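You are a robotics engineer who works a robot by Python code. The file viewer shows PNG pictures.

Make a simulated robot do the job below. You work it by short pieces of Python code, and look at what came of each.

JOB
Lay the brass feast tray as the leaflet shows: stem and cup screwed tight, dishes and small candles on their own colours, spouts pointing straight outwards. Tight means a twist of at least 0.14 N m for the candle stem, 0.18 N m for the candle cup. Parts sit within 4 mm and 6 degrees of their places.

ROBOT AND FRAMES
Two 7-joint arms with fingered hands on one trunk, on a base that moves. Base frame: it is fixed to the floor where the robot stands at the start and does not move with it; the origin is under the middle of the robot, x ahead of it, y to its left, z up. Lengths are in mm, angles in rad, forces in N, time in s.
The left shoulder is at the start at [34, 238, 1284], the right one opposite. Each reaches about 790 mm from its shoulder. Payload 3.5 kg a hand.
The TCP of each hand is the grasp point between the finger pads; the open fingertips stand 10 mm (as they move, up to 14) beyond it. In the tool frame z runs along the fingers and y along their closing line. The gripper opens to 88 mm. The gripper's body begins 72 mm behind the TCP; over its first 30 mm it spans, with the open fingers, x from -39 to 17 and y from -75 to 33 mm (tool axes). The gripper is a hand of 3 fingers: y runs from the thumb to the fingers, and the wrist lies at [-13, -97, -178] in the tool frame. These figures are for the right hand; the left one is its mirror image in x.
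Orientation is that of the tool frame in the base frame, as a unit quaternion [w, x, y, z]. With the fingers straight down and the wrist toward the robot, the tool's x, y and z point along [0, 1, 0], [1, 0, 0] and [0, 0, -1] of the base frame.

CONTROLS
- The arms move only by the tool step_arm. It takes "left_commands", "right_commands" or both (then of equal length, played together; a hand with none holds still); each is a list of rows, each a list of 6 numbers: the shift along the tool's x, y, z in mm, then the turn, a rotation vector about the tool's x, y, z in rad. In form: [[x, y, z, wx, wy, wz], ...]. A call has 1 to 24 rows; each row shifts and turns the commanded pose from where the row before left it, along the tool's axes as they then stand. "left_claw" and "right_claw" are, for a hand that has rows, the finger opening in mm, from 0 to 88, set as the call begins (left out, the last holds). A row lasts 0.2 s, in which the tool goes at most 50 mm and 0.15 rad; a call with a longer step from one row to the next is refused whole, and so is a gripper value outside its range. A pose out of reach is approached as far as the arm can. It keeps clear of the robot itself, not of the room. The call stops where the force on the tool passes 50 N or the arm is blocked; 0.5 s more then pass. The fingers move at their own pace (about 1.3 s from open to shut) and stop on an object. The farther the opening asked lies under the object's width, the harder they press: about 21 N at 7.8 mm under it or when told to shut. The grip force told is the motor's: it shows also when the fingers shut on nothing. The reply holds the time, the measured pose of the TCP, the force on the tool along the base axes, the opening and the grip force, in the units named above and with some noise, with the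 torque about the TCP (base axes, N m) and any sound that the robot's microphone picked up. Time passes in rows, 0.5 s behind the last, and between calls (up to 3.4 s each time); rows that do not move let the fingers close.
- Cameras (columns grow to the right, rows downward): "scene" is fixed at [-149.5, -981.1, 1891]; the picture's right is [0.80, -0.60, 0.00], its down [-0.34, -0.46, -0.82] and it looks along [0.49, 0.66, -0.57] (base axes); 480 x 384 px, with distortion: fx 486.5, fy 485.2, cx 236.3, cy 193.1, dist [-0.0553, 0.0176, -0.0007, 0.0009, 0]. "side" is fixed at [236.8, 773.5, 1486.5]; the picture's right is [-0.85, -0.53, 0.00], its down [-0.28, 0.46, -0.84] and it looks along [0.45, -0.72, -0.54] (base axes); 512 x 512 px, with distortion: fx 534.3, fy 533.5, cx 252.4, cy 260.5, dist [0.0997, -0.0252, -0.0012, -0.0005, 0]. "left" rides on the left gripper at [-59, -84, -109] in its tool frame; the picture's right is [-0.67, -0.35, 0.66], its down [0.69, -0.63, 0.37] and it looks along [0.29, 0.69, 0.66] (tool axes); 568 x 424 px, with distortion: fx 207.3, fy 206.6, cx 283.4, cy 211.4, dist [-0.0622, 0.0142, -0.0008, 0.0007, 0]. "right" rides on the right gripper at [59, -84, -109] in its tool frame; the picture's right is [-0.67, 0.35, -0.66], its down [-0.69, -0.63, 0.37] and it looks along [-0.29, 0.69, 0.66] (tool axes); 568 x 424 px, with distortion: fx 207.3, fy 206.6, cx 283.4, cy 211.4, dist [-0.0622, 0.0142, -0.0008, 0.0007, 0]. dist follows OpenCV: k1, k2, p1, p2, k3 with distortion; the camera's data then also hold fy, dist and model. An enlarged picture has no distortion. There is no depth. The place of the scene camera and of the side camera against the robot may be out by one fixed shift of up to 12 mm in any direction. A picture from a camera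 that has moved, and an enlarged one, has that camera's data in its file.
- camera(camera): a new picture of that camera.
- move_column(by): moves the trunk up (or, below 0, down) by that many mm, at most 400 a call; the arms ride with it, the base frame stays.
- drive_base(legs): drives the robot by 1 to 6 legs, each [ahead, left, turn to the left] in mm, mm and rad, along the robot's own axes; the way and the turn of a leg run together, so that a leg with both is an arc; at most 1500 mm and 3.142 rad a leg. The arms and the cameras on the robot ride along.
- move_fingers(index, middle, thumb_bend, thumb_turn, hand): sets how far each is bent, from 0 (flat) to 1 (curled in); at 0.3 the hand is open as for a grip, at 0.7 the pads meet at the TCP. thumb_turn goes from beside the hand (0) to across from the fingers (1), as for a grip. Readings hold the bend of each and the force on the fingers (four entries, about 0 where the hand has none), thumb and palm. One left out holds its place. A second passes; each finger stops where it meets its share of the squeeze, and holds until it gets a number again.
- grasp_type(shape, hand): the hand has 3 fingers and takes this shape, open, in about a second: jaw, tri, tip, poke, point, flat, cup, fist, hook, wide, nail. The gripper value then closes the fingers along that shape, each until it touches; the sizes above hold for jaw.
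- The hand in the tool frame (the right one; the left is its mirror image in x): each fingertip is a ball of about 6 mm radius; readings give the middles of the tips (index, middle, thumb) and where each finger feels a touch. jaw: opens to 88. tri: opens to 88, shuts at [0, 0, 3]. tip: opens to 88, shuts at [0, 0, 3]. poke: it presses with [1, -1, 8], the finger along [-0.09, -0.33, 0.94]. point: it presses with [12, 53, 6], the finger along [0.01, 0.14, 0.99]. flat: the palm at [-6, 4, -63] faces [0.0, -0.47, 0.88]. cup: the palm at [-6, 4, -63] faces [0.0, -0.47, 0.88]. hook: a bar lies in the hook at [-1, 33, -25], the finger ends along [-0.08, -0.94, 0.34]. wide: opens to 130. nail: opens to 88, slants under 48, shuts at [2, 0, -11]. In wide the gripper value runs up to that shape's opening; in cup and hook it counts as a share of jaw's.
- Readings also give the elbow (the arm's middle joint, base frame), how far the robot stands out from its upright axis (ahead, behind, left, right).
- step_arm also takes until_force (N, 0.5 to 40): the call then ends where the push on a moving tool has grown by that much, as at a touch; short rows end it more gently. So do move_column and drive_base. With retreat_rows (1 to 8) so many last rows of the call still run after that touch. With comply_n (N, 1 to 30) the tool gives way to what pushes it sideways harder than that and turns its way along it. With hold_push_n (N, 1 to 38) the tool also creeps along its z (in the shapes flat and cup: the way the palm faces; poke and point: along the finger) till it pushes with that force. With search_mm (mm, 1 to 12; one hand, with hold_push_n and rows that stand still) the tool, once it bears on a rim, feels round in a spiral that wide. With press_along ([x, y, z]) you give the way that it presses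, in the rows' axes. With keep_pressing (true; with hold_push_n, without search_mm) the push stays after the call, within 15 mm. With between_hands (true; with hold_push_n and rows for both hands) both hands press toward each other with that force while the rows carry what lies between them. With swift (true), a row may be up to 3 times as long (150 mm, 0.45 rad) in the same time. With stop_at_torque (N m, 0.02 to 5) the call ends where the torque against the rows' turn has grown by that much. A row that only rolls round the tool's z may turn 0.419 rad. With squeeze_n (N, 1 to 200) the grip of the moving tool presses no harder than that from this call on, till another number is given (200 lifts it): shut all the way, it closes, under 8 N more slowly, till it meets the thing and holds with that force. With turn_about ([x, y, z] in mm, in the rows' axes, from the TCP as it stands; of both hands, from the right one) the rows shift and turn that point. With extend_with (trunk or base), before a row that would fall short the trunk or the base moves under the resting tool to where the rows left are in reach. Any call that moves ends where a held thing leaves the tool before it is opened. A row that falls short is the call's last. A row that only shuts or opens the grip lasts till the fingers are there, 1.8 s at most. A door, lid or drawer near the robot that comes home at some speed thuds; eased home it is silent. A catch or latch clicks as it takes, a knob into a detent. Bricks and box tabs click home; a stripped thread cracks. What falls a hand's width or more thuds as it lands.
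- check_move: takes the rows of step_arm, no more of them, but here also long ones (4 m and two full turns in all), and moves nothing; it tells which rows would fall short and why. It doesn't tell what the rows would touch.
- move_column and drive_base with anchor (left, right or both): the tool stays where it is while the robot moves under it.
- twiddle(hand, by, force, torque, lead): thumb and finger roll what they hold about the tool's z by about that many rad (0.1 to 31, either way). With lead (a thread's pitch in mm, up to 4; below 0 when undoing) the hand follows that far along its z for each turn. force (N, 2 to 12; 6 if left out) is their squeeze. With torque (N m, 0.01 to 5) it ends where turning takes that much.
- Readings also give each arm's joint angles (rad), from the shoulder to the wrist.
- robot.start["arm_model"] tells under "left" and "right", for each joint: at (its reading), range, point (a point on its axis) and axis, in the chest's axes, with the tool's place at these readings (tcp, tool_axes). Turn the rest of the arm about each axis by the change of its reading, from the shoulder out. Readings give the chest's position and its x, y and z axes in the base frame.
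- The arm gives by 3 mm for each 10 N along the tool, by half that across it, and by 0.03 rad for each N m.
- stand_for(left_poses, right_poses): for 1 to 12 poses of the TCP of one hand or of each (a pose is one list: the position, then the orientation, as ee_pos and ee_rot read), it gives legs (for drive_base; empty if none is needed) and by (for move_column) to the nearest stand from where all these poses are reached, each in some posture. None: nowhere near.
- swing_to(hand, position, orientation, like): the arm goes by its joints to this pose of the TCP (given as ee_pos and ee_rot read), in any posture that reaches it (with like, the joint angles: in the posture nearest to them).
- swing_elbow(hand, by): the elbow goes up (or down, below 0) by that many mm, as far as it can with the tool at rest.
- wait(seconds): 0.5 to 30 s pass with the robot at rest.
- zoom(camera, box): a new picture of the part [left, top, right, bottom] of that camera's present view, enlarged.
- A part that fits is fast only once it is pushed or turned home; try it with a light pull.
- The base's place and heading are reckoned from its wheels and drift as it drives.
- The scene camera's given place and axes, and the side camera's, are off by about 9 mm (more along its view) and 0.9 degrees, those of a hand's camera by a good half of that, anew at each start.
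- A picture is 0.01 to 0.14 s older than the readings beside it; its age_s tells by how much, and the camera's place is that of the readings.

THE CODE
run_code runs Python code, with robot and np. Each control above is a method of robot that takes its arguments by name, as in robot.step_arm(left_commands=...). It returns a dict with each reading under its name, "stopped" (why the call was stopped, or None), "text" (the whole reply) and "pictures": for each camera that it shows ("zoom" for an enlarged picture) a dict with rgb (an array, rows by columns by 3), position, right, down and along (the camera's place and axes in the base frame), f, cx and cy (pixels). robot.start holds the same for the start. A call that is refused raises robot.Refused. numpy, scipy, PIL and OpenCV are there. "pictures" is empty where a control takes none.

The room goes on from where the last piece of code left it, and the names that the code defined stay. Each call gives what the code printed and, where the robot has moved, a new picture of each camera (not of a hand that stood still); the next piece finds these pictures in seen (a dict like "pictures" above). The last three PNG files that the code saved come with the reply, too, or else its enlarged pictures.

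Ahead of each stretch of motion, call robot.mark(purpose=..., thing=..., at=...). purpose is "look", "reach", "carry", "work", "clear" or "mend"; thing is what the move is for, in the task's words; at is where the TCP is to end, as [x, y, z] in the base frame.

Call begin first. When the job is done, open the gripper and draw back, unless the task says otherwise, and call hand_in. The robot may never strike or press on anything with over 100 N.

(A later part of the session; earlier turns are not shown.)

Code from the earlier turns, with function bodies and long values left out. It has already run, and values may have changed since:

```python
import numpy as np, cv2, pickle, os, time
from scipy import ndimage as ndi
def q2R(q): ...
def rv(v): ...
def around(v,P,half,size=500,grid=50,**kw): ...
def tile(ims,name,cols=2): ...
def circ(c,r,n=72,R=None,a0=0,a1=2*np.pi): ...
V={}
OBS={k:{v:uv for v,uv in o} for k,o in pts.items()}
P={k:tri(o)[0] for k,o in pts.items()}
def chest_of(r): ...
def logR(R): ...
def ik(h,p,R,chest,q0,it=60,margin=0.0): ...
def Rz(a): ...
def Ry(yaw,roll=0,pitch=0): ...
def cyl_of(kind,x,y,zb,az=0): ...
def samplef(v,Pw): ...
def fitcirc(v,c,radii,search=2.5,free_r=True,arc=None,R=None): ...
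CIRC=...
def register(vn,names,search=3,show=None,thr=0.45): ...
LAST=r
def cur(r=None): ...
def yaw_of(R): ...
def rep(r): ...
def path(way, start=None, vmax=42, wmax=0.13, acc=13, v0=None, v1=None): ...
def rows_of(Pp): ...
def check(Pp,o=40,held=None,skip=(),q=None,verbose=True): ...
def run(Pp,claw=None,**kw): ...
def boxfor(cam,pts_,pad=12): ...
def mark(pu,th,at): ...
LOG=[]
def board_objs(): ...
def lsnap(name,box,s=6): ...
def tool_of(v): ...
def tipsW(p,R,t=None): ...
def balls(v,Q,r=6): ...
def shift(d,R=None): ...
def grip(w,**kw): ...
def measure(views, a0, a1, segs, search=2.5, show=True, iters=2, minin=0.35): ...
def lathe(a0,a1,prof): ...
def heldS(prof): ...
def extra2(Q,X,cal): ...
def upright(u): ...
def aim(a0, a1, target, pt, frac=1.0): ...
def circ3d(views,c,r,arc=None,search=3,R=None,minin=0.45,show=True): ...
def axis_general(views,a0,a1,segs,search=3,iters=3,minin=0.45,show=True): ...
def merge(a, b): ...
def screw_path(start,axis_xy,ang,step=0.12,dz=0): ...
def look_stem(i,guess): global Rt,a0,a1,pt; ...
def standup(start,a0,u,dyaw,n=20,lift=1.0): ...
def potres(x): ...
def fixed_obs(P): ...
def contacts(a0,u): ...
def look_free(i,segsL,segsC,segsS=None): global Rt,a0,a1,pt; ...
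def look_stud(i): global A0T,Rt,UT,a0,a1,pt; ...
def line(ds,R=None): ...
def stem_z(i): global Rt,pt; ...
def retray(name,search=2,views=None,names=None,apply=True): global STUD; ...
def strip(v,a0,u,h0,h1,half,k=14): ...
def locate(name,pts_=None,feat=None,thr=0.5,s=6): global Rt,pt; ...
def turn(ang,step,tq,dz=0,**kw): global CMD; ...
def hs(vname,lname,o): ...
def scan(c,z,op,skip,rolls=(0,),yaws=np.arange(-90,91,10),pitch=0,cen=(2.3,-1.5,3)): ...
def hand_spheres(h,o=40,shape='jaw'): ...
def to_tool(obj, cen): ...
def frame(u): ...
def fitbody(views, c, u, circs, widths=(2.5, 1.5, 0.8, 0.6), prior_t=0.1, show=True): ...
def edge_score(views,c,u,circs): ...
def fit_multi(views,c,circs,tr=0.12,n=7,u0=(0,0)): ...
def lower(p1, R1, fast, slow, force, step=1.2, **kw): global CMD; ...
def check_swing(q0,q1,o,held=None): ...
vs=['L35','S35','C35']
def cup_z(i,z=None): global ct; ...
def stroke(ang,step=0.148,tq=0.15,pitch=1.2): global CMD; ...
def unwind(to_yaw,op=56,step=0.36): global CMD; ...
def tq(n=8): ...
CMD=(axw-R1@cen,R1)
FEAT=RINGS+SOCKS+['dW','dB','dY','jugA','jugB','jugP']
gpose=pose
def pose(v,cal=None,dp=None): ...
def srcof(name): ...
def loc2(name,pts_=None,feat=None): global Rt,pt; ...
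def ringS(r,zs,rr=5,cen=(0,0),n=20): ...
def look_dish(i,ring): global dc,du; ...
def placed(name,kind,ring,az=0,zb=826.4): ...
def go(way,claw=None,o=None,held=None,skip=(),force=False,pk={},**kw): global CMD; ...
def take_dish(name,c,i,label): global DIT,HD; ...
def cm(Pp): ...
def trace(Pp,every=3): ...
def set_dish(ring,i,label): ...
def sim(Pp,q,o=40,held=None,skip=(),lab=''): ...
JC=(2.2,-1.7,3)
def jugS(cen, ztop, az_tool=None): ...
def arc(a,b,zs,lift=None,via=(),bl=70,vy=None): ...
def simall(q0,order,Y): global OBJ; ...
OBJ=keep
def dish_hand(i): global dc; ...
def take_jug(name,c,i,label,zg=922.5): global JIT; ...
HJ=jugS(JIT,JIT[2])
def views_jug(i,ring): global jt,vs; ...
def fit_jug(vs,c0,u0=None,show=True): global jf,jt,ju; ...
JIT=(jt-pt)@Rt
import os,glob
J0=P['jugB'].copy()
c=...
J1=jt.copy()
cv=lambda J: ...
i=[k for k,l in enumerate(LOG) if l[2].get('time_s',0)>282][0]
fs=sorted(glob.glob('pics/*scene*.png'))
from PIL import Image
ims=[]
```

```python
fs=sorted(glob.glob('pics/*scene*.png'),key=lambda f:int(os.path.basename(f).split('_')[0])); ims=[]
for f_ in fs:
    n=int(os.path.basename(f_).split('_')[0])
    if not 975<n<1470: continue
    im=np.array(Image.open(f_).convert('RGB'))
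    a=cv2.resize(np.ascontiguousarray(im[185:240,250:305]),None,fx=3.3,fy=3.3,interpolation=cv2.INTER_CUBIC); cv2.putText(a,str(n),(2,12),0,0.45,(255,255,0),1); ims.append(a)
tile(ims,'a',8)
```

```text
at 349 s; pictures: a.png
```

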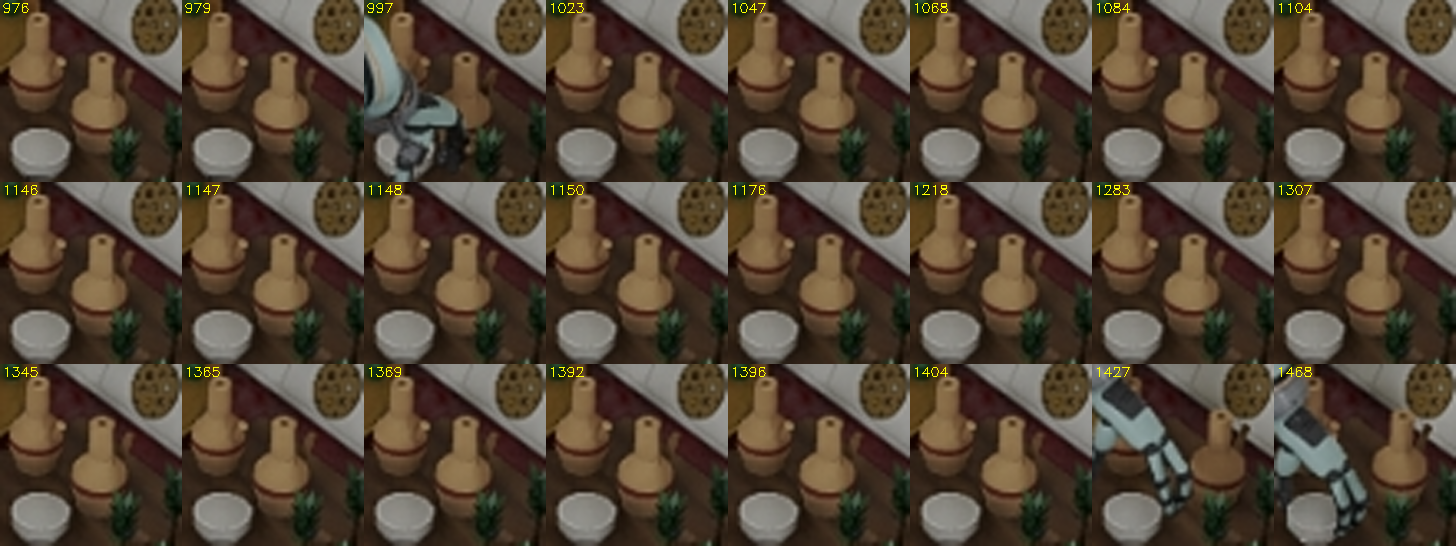

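```python
l0=LOG[i][2]; rows=LOG[i+1][1]['left_commands']; c=chest_of(l0); q=np.array(l0['left_joint angles'])
p=np.array(l0['left_ee_pos']); R=q2R(l0['left_ee_rot']); Q=[q]; PP=[(p,R)]
for r_ in rows:
    p=p+R@np.array(r_[:3]); R=R@rv(np.array(r_[3:])); qn,ok=ik('left',p,R,c,q); print(np.round(p),round(yaw_of(R)),np.round(qn,2),'dq %.2f'%np.abs(qn-q).max()); q=qn; Q.append(q); PP.append((p,R))
print('real end',LOG[i+1][2]['left_joint angles'])
# largest joint step in the other flights
for k in range(i+2,len(LOG)):
    l=LOG[k]
    if l[0]=='step_arm' and len(l[1]['left_commands'])>10 and 'until_force' not in l[1]:
        l0=LOG[k-1][2]; q=np.array(l0['left_joint angles']); p=np.array(l0['left_ee_pos']); R=q2R(l0['left_ee_rot']); m=0
        for r_ in l[1]['left_commands']:
            p=p+R@np.array(r_[:3]); R=R@rv(np.array(r_[3:])); qn,ok=ik('left',p,R,chest_of(l0),q); m=max(m,np.abs(qn-q).max()); q=qn
        print(l[2]['time_s'],len(l[1]['left_commands']),'rows, took %.1f'%(l[2]['time_s']-l0['time_s']),'max dq %.2f'%m)
```

```text
[685. 323. 985.] 157 [-0.05  1.51 -0.22  1.39  2.61 -2.44 -2.02] dq 0.03
[ 685.  321. 1007.] 158 [-0.07  1.58 -0.22  1.42  2.68 -2.44 -2.  ] dq 0.07
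[ 684.  307. 1019.] 165 [-0.03  1.62 -0.26  1.41  2.77 -2.41 -1.91] dq 0.10
[ 682.  289. 1020.] 173 [ 0.02  1.61 -0.3   1.4   2.82 -2.36 -1.8 ] dq 0.11
[ 681.  272. 1019.] -179 [ 0.04  1.61 -0.31  1.4   2.85 -2.29 -1.7 ] dq 0.10
[ 679.  255. 1019.] -171 [ 0.04  1.6  -0.3   1.41  2.86 -2.2  -1.62] dq 0.09
[ 678.  238. 1018.] -162 [ 0.03  1.6  -0.29  1.43  2.85 -2.09 -1.54] dq 0.11
[ 676.  221. 1018.] -154 [ 0.    1.6  -0.26  1.46  2.84 -1.97 -1.47] dq 0.12
[ 675.  204. 1018.] -146 [-0.03  1.6  -0.24  1.49  2.81 -1.83 -1.4 ] dq 0.14
[ 673.  186. 1017.] -138 [-0.07  1.61 -0.21  1.54  2.78 -1.68 -1.34] dq 0.15
[ 672.  169. 1017.] -129 [-0.11  1.62 -0.18  1.6   2.73 -1.52 -1.26] dq 0.16
[ 670.  152. 1017.] -121 [-0.14  1.64 -0.16  1.66  2.68 -1.36 -1.19] dq 0.16
[ 669.  135. 1016.] -113 [-0.17  1.66 -0.15  1.72  2.62 -1.19 -1.09] dq 0.17
[ 667.  118. 1016.] -105 [-0.18  1.68 -0.16  1.79  2.54 -1.02 -0.98] dq 0.17
[ 666.  100. 1016.] -97 [-0.16  1.71 -0.21  1.86  2.43 -0.84 -0.83] dq 0.17
[ 664.   83. 1015.] -88 [-0.08  1.74 -0.31  1.93  2.26 -0.69 -0.61] dq 0.22
[ 662.   65. 1013.] -80 [ 0.07  1.74 -0.45  2.    1.97 -0.59 -0.26] dq 0.36
[ 660.   41. 1003.] -72 [ 0.21  1.67 -0.57  2.05  1.58 -0.62  0.23] dq 0.49
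[659.  13. 973.] -68 [ 0.28  1.5  -0.62  2.02  1.34 -0.73  0.48] dq 0.25
[658.  -2. 939.] -68 [ 0.3   1.37 -0.66  1.95  1.24 -0.76  0.5 ] dq 0.13
[658.  -3. 912.] -68 [ 0.28  1.3  -0.69  1.89  1.19 -0.73  0.47] dq 0.07
[658.  -3. 894.] -68 [ 0.27  1.27 -0.7   1.85  1.15 -0.71  0.44] dq 0.04
[658.  -3. 887.] -68 [ 0.27  1.25 -0.7   1.84  1.14 -0.7   0.43] dq 0.02
real end [0.218, 1.22, -0.627, 1.841, 1.159, -0.738, 0.403]
296.0 21 rows, took 4.7 max dq 0.20
303.6 15 rows, took 3.4 max dq 0.13
310.0 15 rows, took 3.5 max dq 0.17
320.8 16 rows, took 3.6 max dq 0.10
327.9 20 rows, took 4.4 max dq 0.14
335.2 16 rows, took 3.6 max dq 0.15
341.6 16 rows, took 3.6 max dq 0.15
349.3 13 rows, took 3.0 max dq 0.10
at 349 s; pictures: none, as the robot has not moved
```

```python
P['jugB']=np.r_[J1[:2],936.0]; OBS['jugB']={}
print(srcof('fitcyl'))
def spout_pts(J,az,u=np.array([0,0,1.]),g=None):
    g=g or SPG; e=np.array([np.cos(az),np.sin(az),0]); e-=u*(e@u); e/=np.linalg.norm(e)
    return J+e*g[0]+u*g[1], J+e*g[2]+u*g[3]
SPG=(27,-57,40,-31)
register('L66b',['jugB'],3)
a0,a1=spout_pts(P['jugA'],np.radians(-89.3))
a0,a1=axis_general(['SA','CA','L66b','C66'],a0,a1,[(12,26,4.1)],search=3,minin=0.3)
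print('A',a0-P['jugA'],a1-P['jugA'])
tile([around(v,(a0+a1)/2,25,size=380,grid=0,curves=lathe(a0,a1,[(4.1,0),(4.1,15),(4.1,29)])) for v in ['SA','CA','L66b','C66']],'a',4)
```

```text
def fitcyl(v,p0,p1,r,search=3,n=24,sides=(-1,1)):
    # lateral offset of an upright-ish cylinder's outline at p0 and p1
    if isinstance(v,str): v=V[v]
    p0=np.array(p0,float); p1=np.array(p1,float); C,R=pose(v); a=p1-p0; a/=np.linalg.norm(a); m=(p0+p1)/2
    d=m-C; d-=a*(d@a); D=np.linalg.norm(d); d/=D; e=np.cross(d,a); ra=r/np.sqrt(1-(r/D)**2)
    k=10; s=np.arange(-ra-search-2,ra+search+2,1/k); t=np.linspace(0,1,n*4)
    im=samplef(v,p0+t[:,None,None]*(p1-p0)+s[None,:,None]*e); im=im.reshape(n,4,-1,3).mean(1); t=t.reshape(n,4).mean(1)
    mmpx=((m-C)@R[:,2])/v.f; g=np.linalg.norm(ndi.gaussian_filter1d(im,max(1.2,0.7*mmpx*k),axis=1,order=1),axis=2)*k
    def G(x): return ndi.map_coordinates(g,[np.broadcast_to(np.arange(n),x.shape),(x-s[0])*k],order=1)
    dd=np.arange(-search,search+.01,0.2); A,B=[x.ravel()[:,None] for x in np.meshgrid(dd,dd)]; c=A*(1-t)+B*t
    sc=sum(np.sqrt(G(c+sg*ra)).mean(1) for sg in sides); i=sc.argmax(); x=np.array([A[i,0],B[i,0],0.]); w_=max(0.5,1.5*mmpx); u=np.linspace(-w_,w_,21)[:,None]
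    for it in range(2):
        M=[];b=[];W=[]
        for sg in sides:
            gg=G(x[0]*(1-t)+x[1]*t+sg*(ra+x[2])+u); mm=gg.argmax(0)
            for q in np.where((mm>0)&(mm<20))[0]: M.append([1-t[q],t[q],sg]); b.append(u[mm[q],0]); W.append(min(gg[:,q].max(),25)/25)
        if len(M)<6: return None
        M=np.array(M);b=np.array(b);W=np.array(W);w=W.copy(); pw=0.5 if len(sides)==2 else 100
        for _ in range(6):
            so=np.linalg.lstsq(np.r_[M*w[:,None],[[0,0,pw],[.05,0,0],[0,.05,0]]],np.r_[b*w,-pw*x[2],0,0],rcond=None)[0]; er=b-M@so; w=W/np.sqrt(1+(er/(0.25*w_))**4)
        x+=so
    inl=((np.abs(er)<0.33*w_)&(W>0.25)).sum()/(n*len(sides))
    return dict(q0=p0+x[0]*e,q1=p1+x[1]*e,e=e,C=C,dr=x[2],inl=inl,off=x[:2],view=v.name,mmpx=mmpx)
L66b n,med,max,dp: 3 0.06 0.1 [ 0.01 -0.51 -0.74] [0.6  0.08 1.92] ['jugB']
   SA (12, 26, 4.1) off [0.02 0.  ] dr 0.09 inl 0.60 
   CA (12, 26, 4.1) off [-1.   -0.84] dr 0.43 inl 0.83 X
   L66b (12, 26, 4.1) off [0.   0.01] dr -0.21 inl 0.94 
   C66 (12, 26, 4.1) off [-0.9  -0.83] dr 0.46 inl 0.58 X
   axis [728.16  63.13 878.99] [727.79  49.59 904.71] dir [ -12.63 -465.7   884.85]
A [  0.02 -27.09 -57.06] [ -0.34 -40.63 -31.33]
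at 349 s; pictures: a.png
```

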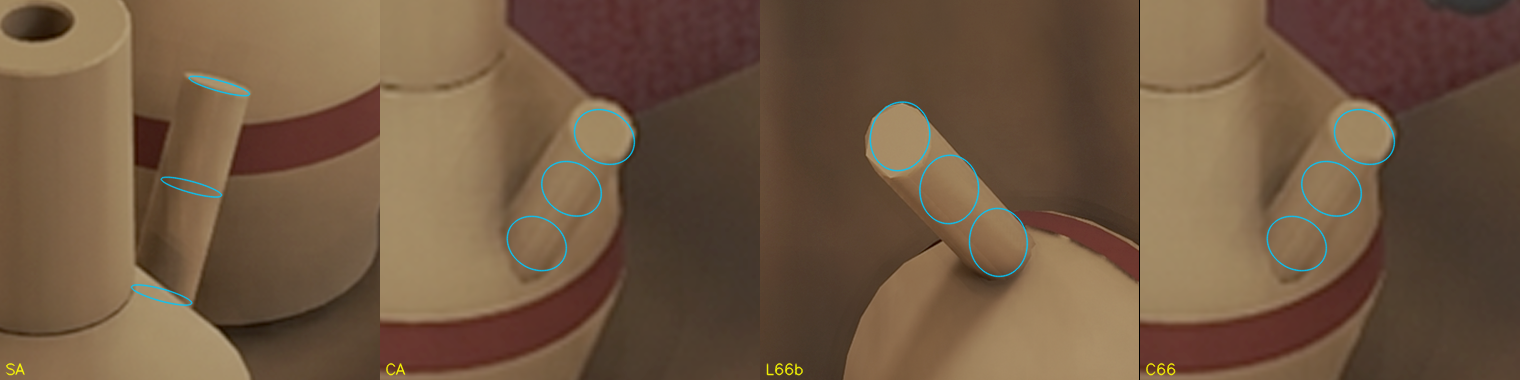

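```python
a0,a1=axis_general(['SA','CA','L66b','C66'],a0,a1,[(12,26,4.35)],search=2,minin=0.3)
u=(a1-a0)/np.linalg.norm(a1-a0); tip=circ3d(['CA','L66b','C66','SA'],a1,[4.35],search=2,R=frame(u),minin=0.3)
print('tip',tip-P['jugA'],'a0',a0-P['jugA'])
e=(tip-P['jugA']); SPG=(float(np.linalg.norm((a0-P['jugA'])[:2])),float((a0-P['jugA'])[2]),float(np.linalg.norm(e[:2])),float(e[2])); print(SPG,'az A',np.degrees(np.arctan2(e[1],e[0])))
def spout_score(v,J,az,u):
    v=V[v]; b0,b1=spout_pts(J,az,u); a=(b1-b0)/np.linalg.norm(b1-b0); C,R=pose(v); d=(b0+b1)/2-C; d-=a*(d@a); e=np.cross(d/np.linalg.norm(d),a)
    t=np.linspace(0.35,1,16)[:,None]; mid=b0+t*(b1-b0); w=max(0.35,1.0*((b1-C)@R[:,2])/v.f); s=0
    for sg in(-1,1):
        A=samplef(v,np.stack([mid+sg*(4.35-w)*e,mid+sg*(4.35+w)*e])); s+=np.sqrt(np.linalg.norm(A[0]-A[1],axis=1)).mean()
    return s
def spout_az(vs,J,u,az0,rng=25,show=True):
    azs=np.radians(az0+np.arange(-rng,rng+.01,0.25)); S_=np.array([[spout_score(v,J,a,u) for a in azs] for v in vs])
    az=azs[S_.sum(0).argmax()]; print('spout az %.1f'%np.degrees(az),[(v,round(float(np.degrees(azs[s.argmax()])),1),round(float(s.max()-np.median(s)),1)) for v,s in zip(vs,S_)])
    b0,b1=spout_pts(J,az,u)
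    if show: tile([around(v,(b0+b1)/2,35,size=380,grid=0,curves=lathe(b0,b1,[(4.35,8),(4.35,np.linalg.norm(b1-b0))])) for v in vs],'b',4)
    return np.degrees(az)
UP=np.array([0,0,1.])
azA=spout_az(['SA','CA','L66b','C66'],P['jugA'],UP,-90,show=False)
azB=spout_az(['SA','CA','C62','L50'],P['jugB'],UP,10,rng=40)
```

```text
SA (12, 26, 4.35) off [-0.03 -0.05] dr 0.23 inl 0.94 
   CA (12, 26, 4.35) off [-0.16 -0.09] dr 0.18 inl 0.77 
   L66b (12, 26, 4.35) off [ 0.02 -0.03] dr 0.12 inl 1.00 
   C66 (12, 26, 4.35) off [-0.07 -0.08] dr 0.20 inl 0.56 
   axis [727.99  63.94 879.41] [727.71  50.36 905.11] dir [  -9.8  -467.13  884.13]
   circ [np.float64(4.35)] [727.74  50.06 905.47] [('CA', 0.22, 0.76), ('L66b', 0.06, 0.77), ('C66', 0.17, 0.76), ('SA', 0.11, 0.41)]
tip [ -0.39 -40.16 -30.57] a0 [ -0.14 -26.28 -56.64]
(26.28372232319291, -56.63613704801287, 40.161368650667605, -30.574594576799882) az A -90.56114947348291
spout az -90.5 [('SA', -90.2, 8.0), ('CA', -91.0, 7.1), ('L66b', -90.2, 11.7), ('C66', -90.8, 6.4)]
spout az 5.5 [('SA', 5.2, 8.7), ('CA', 5.8, 13.6), ('C62', 5.8, 14.6), ('L50', 5.2, 4.0)]
at 349 s; pictures: b.png
```

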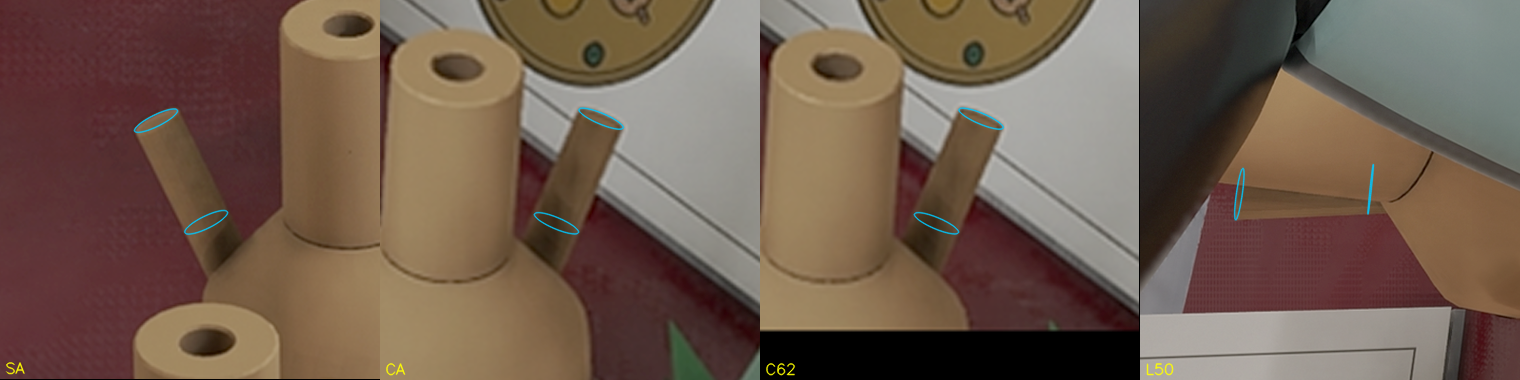

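```python
OBJ['jugB']=cyl_of('sjug',P['jugB'][0],P['jugB'][1],830,np.radians(azB))
def maxdq(Pp):
    c=chest_of(LAST); q,_=ik('left',Pp[0][0],Pp[0][1],c,np.array(LAST['left_joint angles'])); m=0
    for p,R in Pp[1:]:
        qn,ok=ik('left',p,R,c,q); m=max(m,np.abs(qn-q).max()); q=qn
    return m
def go(way,claw=None,o=None,held=None,skip=(),force=False,pk={},dqmax=0.21,**kw):
    global CMD
    Pp=path(way,start=CMD,**pk); ok,w,q=check(Pp,o or claw or LAST['left_opening'],held,skip); m=maxdq(Pp); print('   max dq %.2f'%m)
    if not force and (not ok or min(a[0] for a in w.values())<0 or m>dqmax): raise RuntimeError('NOT RUN')
    r=run(Pp,claw,**kw)
    CMD=Pp[-1] if not r['stopped'] else cur()
    if r['stopped'] and 'until_force' not in kw: raise RuntimeError('STOPPED')
    return r
pt,Rt=tool_of('L66b'); d=to_tool(np.r_[P['jugB'][:2],922.5],JC); print(d)
mark('reach','spouted jug',list(np.round(CMD[0]+d)))
way=[(CMD[0]+[d[0],d[1],0],CMD[1],9),shift(d)+(0,)]
Pp=path(way,start=CMD,acc=5,vmax=12); sim(Pp,LAST['left_joint angles'],44)
for p,R in Pp: print(np.round(p-CMD[0]-d),end=' ')
```

```text
[ 32.83  -5.47 -30.79]
         n7 ok=1 {'hand': (6, 'jugB', 5), 'arm': (121, 'jugA', 7), 'held': (999,)} lim (0.82, 4) |q6|>1.25 dq 0.06 elb [ 526.  280. 1087.] [ 0.3  0.8 -0.1  1.5  1.3 -1.2  0.1]
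[-33.   5.  31.] [-28.   5.  31.] [-18.   3.  31.] [-6.  1. 31.] [-0.  0. 22.] [ 0.  0. 11.] [0. 0. 4.] [0. 0. 0.]
at 349 s; pictures: none, as the robot has not moved
```

```python
r=go(way,claw=46,pk=dict(acc=5,vmax=12))
def grip_jug(name,i):
    global JIT,HJ,SPT
    r=grip(0,squeeze_n=15); ff=r['left_finger forces']; c=P[name]
    v=lsnap('L%d'%i,boxfor('left',[c,c-[0,0,90]],pad=55)); p_,R_=tool_of(v)
    f=fitcirc(v,p_+R_@np.array([2.3,-1.0,p_[2]-936]),CIRC[name],3,free_r=False); JIT=(f[0]-p_)@R_; print('jug top in tool',JIT,f[2],'world',f[0])
    tile([around(v,f[0]-[0,0,30],50,size=500,grid=0,curves=[circ(f[0],12.1),circ(f[0]-[0,0,39],12.1)])],'a',1)
    if min(ff[0],ff[1],ff[4])<1.5: raise RuntimeError('grip')
    OBJ.pop(name); FEAT.remove(name)
grip_jug('jugB',67)
def outaz(ring): d=P[ring]-P['boss']; return np.degrees(np.arctan2(d[1],d[0]))
def e_(az): return np.array([np.cos(np.radians(az)),np.sin(np.radians(az)),0])
HJ=jugS(JIT,JIT[2],(e_(azB)@CMD[1])[:2]); y1=yaw_of(CMD[1])+outaz('ringS2')-azB; print(y1)
b=gpose(P['ringS2'],932.4+15,y1,JIT)
way=[(CMD[0]+[0,0,55],CMD[1],(30,45)),([655,15,980],None,70),([615,200,980],None,70),([590,335,980],None,45),(np.r_[b[0][:2],978],b[1],(40,25)),(b[0],b[1],0)]
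Pp=path(way,start=CMD,acc=8,wmax=0.12); sim(Pp,LAST['left_joint angles'],22,HJ); sim(Pp[:-3],LAST['left_joint angles'],22,HJ); cm(Pp); trace(Pp,2)
```

```text
rows 7 ik True {'hand': (7.5, 'jugB', 'row7', 20), 'arm': (120.8, 'jugA', 'row7', 1), 'held': (999,)} end elbow [ 526.18  279.51 1087.24] q [ 0.29  0.85 -0.09  1.48  1.34 -1.25  0.12]
   max dq 0.06
t 351.1 stop: None | p [766.  -11.8 925.8] yaw -60.1 zaxis [   5.28    3.48 -999.98] | F [-0.3, -0.3, -0.4] T [0.02, 0.01, -0.01] | open 45.4 grip 0.1 [0.0, 0.0, 0.1, 0.0, 0.1, 0.0]
   tips [[-4.9, 29.5, 2.7], [10.2, 29.0, 3.1], [1.0, -29.2, 2.4]] elbow [526.0, 286.3, 1087.7] q [0.281, 0.857, -0.098, 1.511, 1.332, -1.244, 0.145] chest [107.2, 48.0, 1273.5]
   !! left joints allow a turn about the tool's z of: [1.571, -2.793]
   err [-2.74 -0.62  0.59] [ 3.49 -5.28 -1.62]
t 352.8 stop: None | p [765.9 -11.9 926. ] yaw -60.1 zaxis [   5.28    3.48 -999.98] | F [0.0, 0.5, -0.5] T [0.03, -0.01, -0.03] | open 16.2 grip 10.3 [5.6, 3.7, 0.1, 0.0, 8.9, 0.1]
   tips [[-4.3, 13.1, 3.3], [8.8, 13.2, 2.9], [0.1, -15.7, 2.3]] elbow [526.0, 286.3, 1087.7] q [0.281, 0.857, -0.098, 1.513, 1.33, -1.246, 0.145] chest [107.1, 47.9, 1273.5]
    left_mean force: [-0.09, 0.31, 0.06]
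    left_touch: [[-3.3, 10.0, 2.7], [7.5, 9.9, 3.3], [0.1, -11.5, 1.8]]
   !! left joints allow a turn about the tool's z of: [1.571, -2.793]
jug top in tool [  1.58  -1.13 -10.29] 0.5833333333333334 world [766.96  -9.99 936.01]
53.771335444550196
         n24 ok=1 {'hand': (38, 'jugA', 0), 'arm': (119, 'cup', 24), 'held': (10, 'rings', 24)} lim (0.05, 4) |q6|>1.24 dq 0.23 elb [ 316.  449. 1104.] [-0.7  0.7  0.6  2.1  0.9 -1.9  2. ]
         n21 ok=1 {'hand': (38, 'jugA', 0), 'arm': (121, 'jugA', 0), 'held': (11, 'jugA', 5)} lim (0.05, 4) |q6|>1.24 dq 0.23 elb [ 317.  455. 1114.] [-0.7  0.7  0.7  2.1  1.  -2.   2.1]
every row is in reach
   [769. -11. 925.] -60 True [ 0.29  0.85 -0.1   1.48  1.34 -1.24  0.12] [ 527.  280. 1088.]
   [769. -11. 946.] -60 True [ 0.3   0.89 -0.09  1.52  1.37 -1.29  0.17] [ 532.  284. 1097.]
   [743.  -5. 979.] -54 True [ 0.23  0.95 -0.07  1.74  1.33 -1.37  0.46] [ 528.  308. 1107.]
   [688.  11. 980.] -42 True [ 0.08  0.96 -0.06  2.03  1.14 -1.49  0.93] [ 503.  338. 1099.]
   [652.  49. 980.] -28 True [-0.08  0.95 -0.    2.23  1.04 -1.66  1.28] [ 474.  368. 1095.]
   [635. 106. 980.] -15 True [-0.27  0.93  0.12  2.35  1.   -1.76  1.5 ] [ 436.  402. 1099.]
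   [622. 166. 980.] -2 True [-0.46  0.89  0.26  2.43  0.97 -1.83  1.66] [ 393.  431. 1106.]
   [610. 227. 980.] 12 True [-0.62  0.81  0.39  2.46  0.96 -1.88  1.78] [ 347.  450. 1113.]
   [599. 288. 980.] 25 True [-0.75  0.73  0.52  2.45  0.97 -1.9   1.87] [ 305.  460. 1121.]
   [603. 344. 980.] 38 True [-0.79  0.69  0.63  2.37  1.01 -1.95  1.96] [ 289.  462. 1123.]
   [630. 382. 977.] 49 True [-0.72  0.72  0.68  2.21  1.05 -2.02  2.04] [ 309.  458. 1118.]
   [645. 400. 953.] 54 True [-0.67  0.72  0.65  2.09  0.98 -1.97  2.05] [ 318.  452. 1108.]
   [645. 400. 937.] 54 True [-0.67  0.7   0.61  2.06  0.93 -1.92  2.03] [ 316.  449. 1104.]
at 353 s; pictures: scene, left, side, a.png
```

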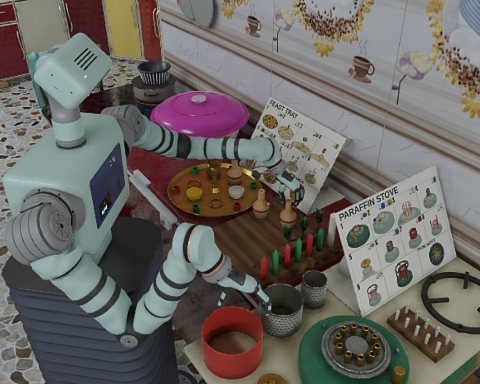

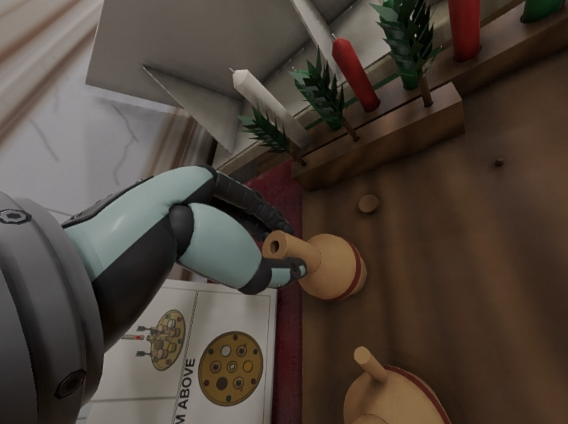

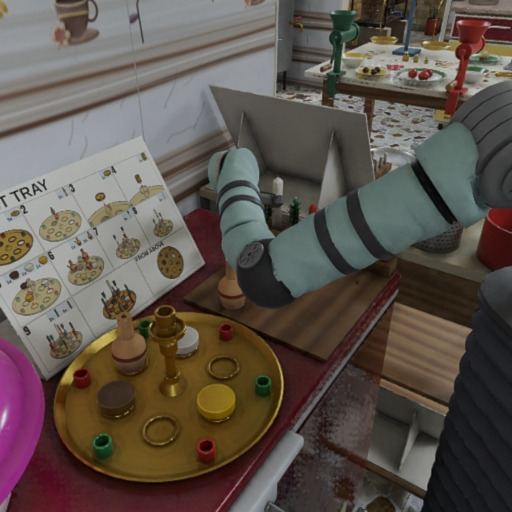

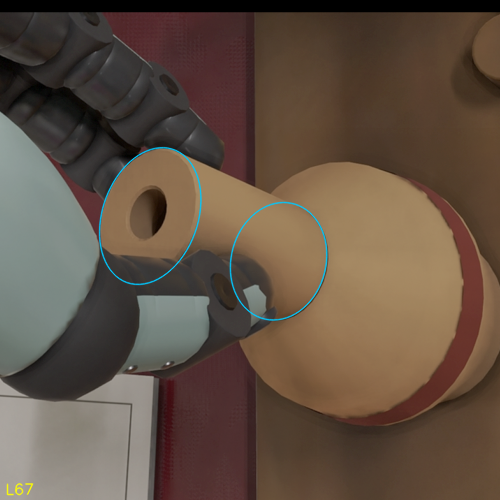

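```python
way=[(CMD[0]+[0,0,44],CMD[1],(26,40)),([645,-12,969],Ry(-47),90),([618,200,969],None,70),([592,335,969],None,45),(np.r_[b[0][:2],968],b[1],(40,22)),(b[0],b[1],0)]
pk=dict(acc=9,wmax=0.125,vmax=41)
Pp=path(way,start=CMD,**pk); sim(Pp,LAST['left_joint angles'],22,HJ); sim(Pp[3:-4],LAST['left_joint angles'],22,HJ,skip=('rings',)); sim(Pp[3:-4],LAST['left_joint angles'],22,HJ,skip=('rings','dY','sockG2','sockR3','rim')); cm(Pp); print(maxdq(Pp))
```

```text
n23 ok=1 {'hand': (33, 'cup', 16), 'arm': (119, 'cup', 23), 'held': (10, 'rings', 23)} lim (0.08, 4) |q6|>1.24 dq 0.24 elb [ 313.  440. 1092.] [-0.6  0.7  0.6  2.1  0.9 -1.9  2. ]
         n16 ok=1 {'hand': (33, 'cup', 13), 'arm': (130, 'cup', 0), 'held': (19, 'dY', 15)} lim (0.08, 4) |q6|>1.34 dq 0.24 elb [ 297.  449. 1103.] [-0.7  0.6  0.7  2.2  1.  -2.   2. ]
         n16 ok=1 {'hand': (33, 'cup', 13), 'arm': (130, 'cup', 0), 'held': (22, 'jugA', 1)} lim (0.08, 4) |q6|>1.34 dq 0.24 elb [ 297.  449. 1103.] [-0.7  0.6  0.7  2.2  1.  -2.   2. ]
every row is in reach
0.23930592255515815
at 353 s; pictures: scene, side
```

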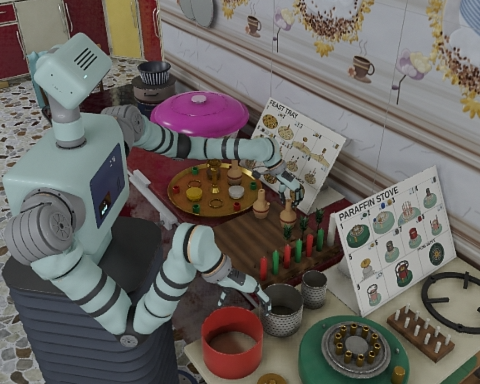

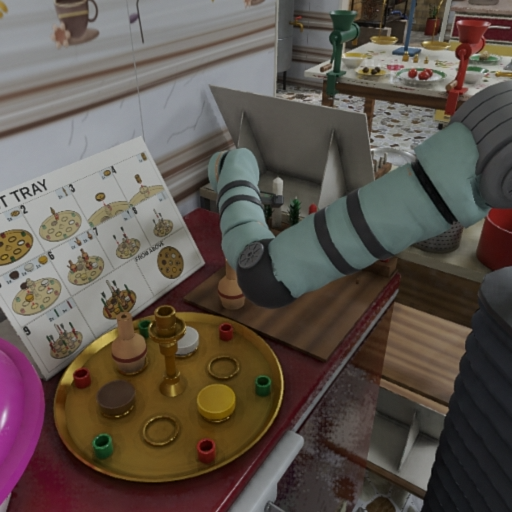

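```python
def retime(Pp,dqm=0.185,k=5):
    D=[Pp[0]]
    for A,B in zip(Pp[:-1],Pp[1:]):
        w=logR(A[1].T@B[1]); D+=[(A[0]+(B[0]-A[0])*t,A[1]@rv(w*t)) for t in np.arange(1,k+1)/k]
    c=chest_of(LAST); q,_=ik('left',D[0][0],D[0][1],c,np.array(LAST['left_joint angles'])); cost=[]
    for p,R in D[1:]:
        qn,_=ik('left',p,R,c,q); cost.append(np.abs(qn-q).max()/dqm); q=qn
    cost=np.maximum(1/k,ndi.gaussian_filter1d(np.array(cost),2)); T=np.r_[0,np.cumsum(cost)]
    if T[-1]<len(Pp)-1+0.02: return Pp
    n=int(np.ceil(T[-1]-0.05)); out=[D[0]]
    for t in np.linspace(0,T[-1],n+1)[1:]:
        j=min(np.searchsorted(T,t)-1,len(D)-2); s=min(1,(t-T[j])/(T[j+1]-T[j])); A,B=D[j],D[j+1]; out.append((A[0]+(B[0]-A[0])*s,A[1]@rv(logR(A[1].T@B[1])*s)))
    return out
def plan(way,start=None,**pk): return retime(path(way,start=start or CMD,**pk))
def go(way,claw=None,o=None,held=None,skip=(),force=False,pk={},dqmax=0.21,**kw):
    global CMD
    Pp=plan(way,**pk); ok,w,q=check(Pp,o or claw or LAST['left_opening'],held,skip); m=maxdq(Pp); print('   max dq %.2f'%m)
    if not force and (not ok or min(a[0] for a in w.values())<0 or m>dqmax): raise RuntimeError('NOT RUN')
    r=run(Pp,claw,**kw)
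    CMD=Pp[-1] if not r['stopped'] else cur()
    if r['stopped'] and 'until_force' not in kw: raise RuntimeError('STOPPED')
    return r
pk=dict(acc=9,wmax=0.135,vmax=42); Pp=plan(way,**pk); print(len(Pp)-1,maxdq(Pp))
if len(Pp)-1<=24:
    mark('carry','spouted jug',list(np.round(b[0]-[0,0,15])))
    r=go(way,held=HJ,pk=pk)
    views_jug(68,'ringS2'); fit_jug(vs,jt); print('foot off ring',jf-P['ringS2'])
    az=spout_az(vs,jt,ju,outaz('ringS2')); print('want',outaz('ringS2'))
```

```text
23 0.18834819158813249
rows 23 ik True {'hand': (34.1, 'cup', 'row16', 29), 'arm': (119.1, 'cup', 'row23', 0), 'held': (10.3, 'rings', 'row23', 92)} end elbow [ 312.91  439.52 1091.22] q [-0.63  0.65  0.63  2.06  0.91 -1.94  1.99]
   max dq 0.19
t 357.8 stop: None | p [642.6 399.4 938.2] yaw 53.7 zaxis [    1.28    -2.52 -1000.  ] | F [0.1, 0.8, -0.5] T [0.01, -0.03, -0.02] | open 16.9 grip 14.7 [8.0, 7.2, 0.1, 0.0, 11.6, 0.1]
   tips [[-5.8, 12.7, 2.6], [8.8, 13.2, 2.9], [-0.9, -15.1, 2.7]] elbow [307.8, 431.4, 1079.9] q [-0.607, 0.604, 0.668, 2.079, 0.895, -1.976, 1.95] chest [106.8, 49.7, 1272.3]
    left_touch: [[-4.2, 9.7, 3.1], [7.2, 9.4, 3.1], [-1.0, -10.5, 1.4]]
   !! left joints allow a turn about the tool's z of: [1.222, -2.269]
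   err [-2.12 -0.7   1.09] [-2.52 -1.28 -0.44]
L68 n,med,max,dp: 2 0.01 0.0 [-0.65  0.67  0.36] [ 0.56  0.81 -0.1 ] ['sockG3', 'sockR3']
   tool [642.36 400.2  938.32] z [   -0.55    -2.54 -1000.  ] read-tool [ 0.24 -0.8  -0.12] cmd-tool [ 2.36 -0.09 -1.21]
   circ [np.float64(4.4), np.float64(12.1)] [641.23 401.25 948.48] [('L68', 0.03, 0.49), ('S68', 0.05, 0.78), ('C68', 0.49, 0.19)]
top in tool [  1.52   0.16 -10.16] off ring [ -1.55   1.12 116.48]
   circ [np.float64(28.18)] [641.49 399.99 883.12] [('L68', 0.03, 0.73), ('S68', 0.07, 0.84), ('C68', 0.36, 0.89)]
   body [641.23 401.22 948.45] tilt [-4.64 25.62] [('L68', 4.4, 1.0), ('L68', 12.1, 0.47), ('L68', 12.1, 0.69), ('L68', 28.18, 0.42), ('L68', 28.67, 0.0), ('S68', 4.4, 1.0), ('S68', 12.1, 0.71), ('S68', 12.1, 0.6), ('S68', 28.18, 1.0), ('S68', 28.67, 0.97), ('C68', 4.4, 0.27), ('C68', 12.1, 0.4), ('C68', 12.1, 1.0), ('C68', 28.18, 0.95), ('C68', 28.67, 1.0)]
top [641.23 401.22 948.45] foot [641.72 398.51 842.49] tilt deg 1.49
foot off ring [-1.06 -1.62 10.49]
spout az 123.0 [('L68', 137.8, 4.0), ('S68', 123.3, 11.5), ('C68', 121.5, 12.8)]
want 119.27133544455019
at 358 s; pictures: scene, left, side, a.png, b.png
```

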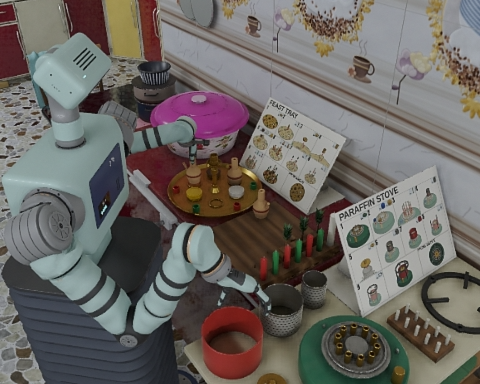

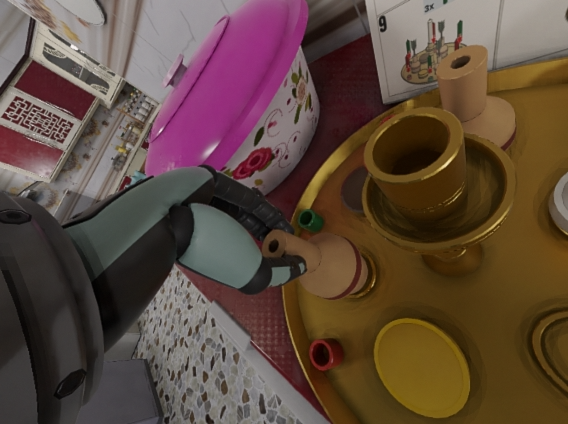

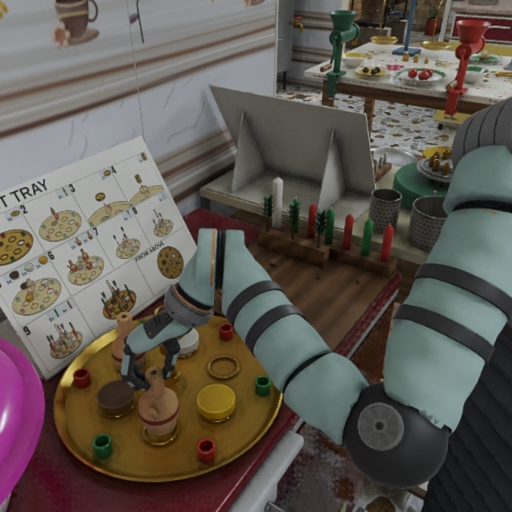

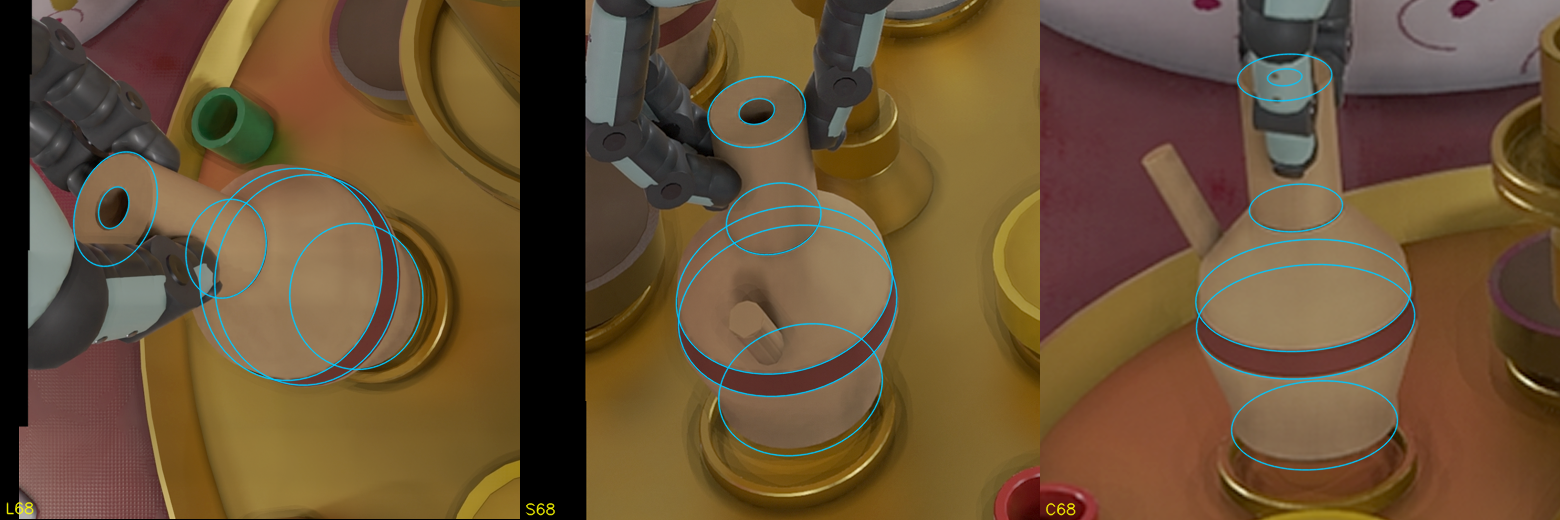

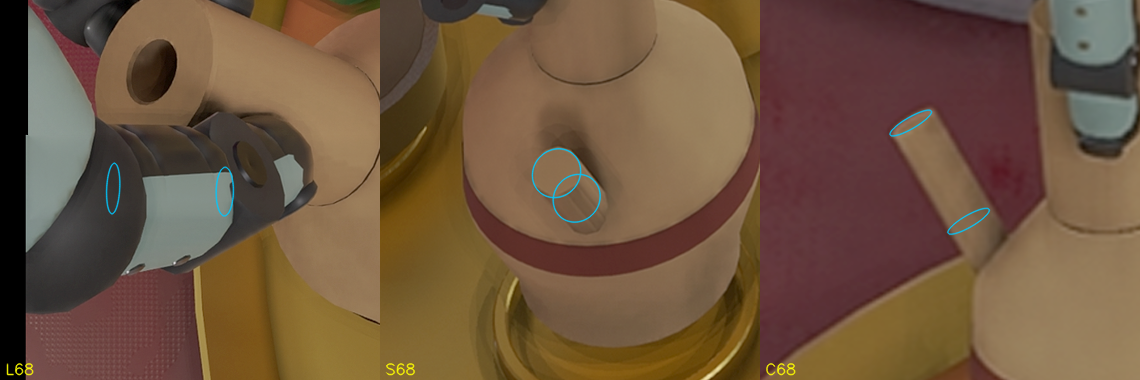

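```python
def set_jug(ring,az,i,label):
    global JIT
    dl=np.radians(outaz(ring)-az); Rc=Rz(dl); pn=np.r_[P[ring][:2],jf[2]]+Rc@(pt-jf); p1=CMD[0]+pn-pt-[0,0,1.5]; hh=jf[2]-826.4-1.5
    mark('carry',label,list(np.round(p1-[0,0,hh])))
    u_=Rc@ju; JIT=(jt-pt)@Rt
    r=lower(p1,Rc@CMD[1],max(3,hh-7),10,2.5,step=1.3)
    views_jug(i,ring); fit_jug(vs,jt,u_); print('foot off ring',jf-P[ring],'foot over floor',jf[2]-826.4)
    a=spout_az(vs[1:],jt,ju,outaz(ring),rng=15); print('want',outaz(ring)); return a
az=set_jug('ringS2',123.0,69,'spouted jug')
```

```text
t 361.3 stop: stopped in row 14 (left hand): the force on the tool changed by as much as was asked; the commanded pose now lies on the row's line, as far along as the tool got | p [643.7 402.4 920.6] yaw 50.1 zaxis [   2.05    5.64 -999.98] | F [0.1, 0.5, 0.4] T [-0.02, 0.01, -0.02] | open 16.2 grip 14.6 [10.0, 8.5, 0.1, 0.0, 13.0, 0.1]
   tips [[-3.9, 12.9, 3.4], [10.0, 12.4, 3.1], [-1.6, -14.7, 2.3]] elbow [300.2, 431.2, 1080.5] q [-0.634, 0.602, 0.632, 2.047, 0.822, -1.833, 1.857] chest [106.7, 49.6, 1272.3]
    left_touch: [[-2.3, 9.3, 3.4], [7.4, 9.6, 3.1], [-1.0, -12.0, 2.1]]
   !! left joints allow a turn about the tool's z of: [1.047, -2.443]
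   !! stopped in row 14 (left hand): the force on the tool changed by as much as was asked; the commanded pose now lies on the row's line, as far along as the tool got
   err [-2.18  0.72  2.58] [ 5.64 -2.05  1.38]
L69 n,med,max,dp: 2 0.01 0.0 [-0.74 -0.25  0.52] [-0.2   1.08 -0.58] ['sockG3', 'sockR3']
   tool [643.8  401.82 921.89] z [   1.06    4.03 -999.99] read-tool [-0.1   0.58 -1.29] cmd-tool [ 2.08 -0.14 -2.38]
   circ [np.float64(4.4), np.float64(12.1)] [642.23 402.42 932.21] [('L69', 0.02, 0.56), ('S69', 0.02, 0.83), ('C69', 1.05, 0.23)]
top in tool [  1.6   -0.51 -10.32] off ring [ -0.54   2.29 100.21]
   body [642.23 402.44 932.14] tilt [ 6.36 12.04] [('L69', 4.4, 1.0), ('L69', 12.1, 0.59), ('L69', 12.1, 1.0), ('L69', 28.18, 0.15), ('L69', 28.67, 0.22), ('S69', 4.4, 0.97), ('S69', 12.1, 0.74), ('S69', 12.1, 0.34), ('S69', 28.18, 1.0), ('S69', 28.67, 0.76), ('C69', 4.4, 0.15), ('C69', 12.1, 0.47), ('C69', 12.1, 0.54), ('C69', 28.18, 1.0), ('C69', 28.67, 1.0)]
top [642.23 402.44 932.14] foot [641.56 401.16 826.15] tilt deg 0.78
foot off ring [-1.22  1.04 -5.85] foot over floor -0.24702323710073415
spout az 124.0 [('S69', 124.3, 11.8), ('C69', 122.8, 9.8)]
want 119.27133544455019
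at 361 s; pictures: scene, left, side, a.png, b.png
```

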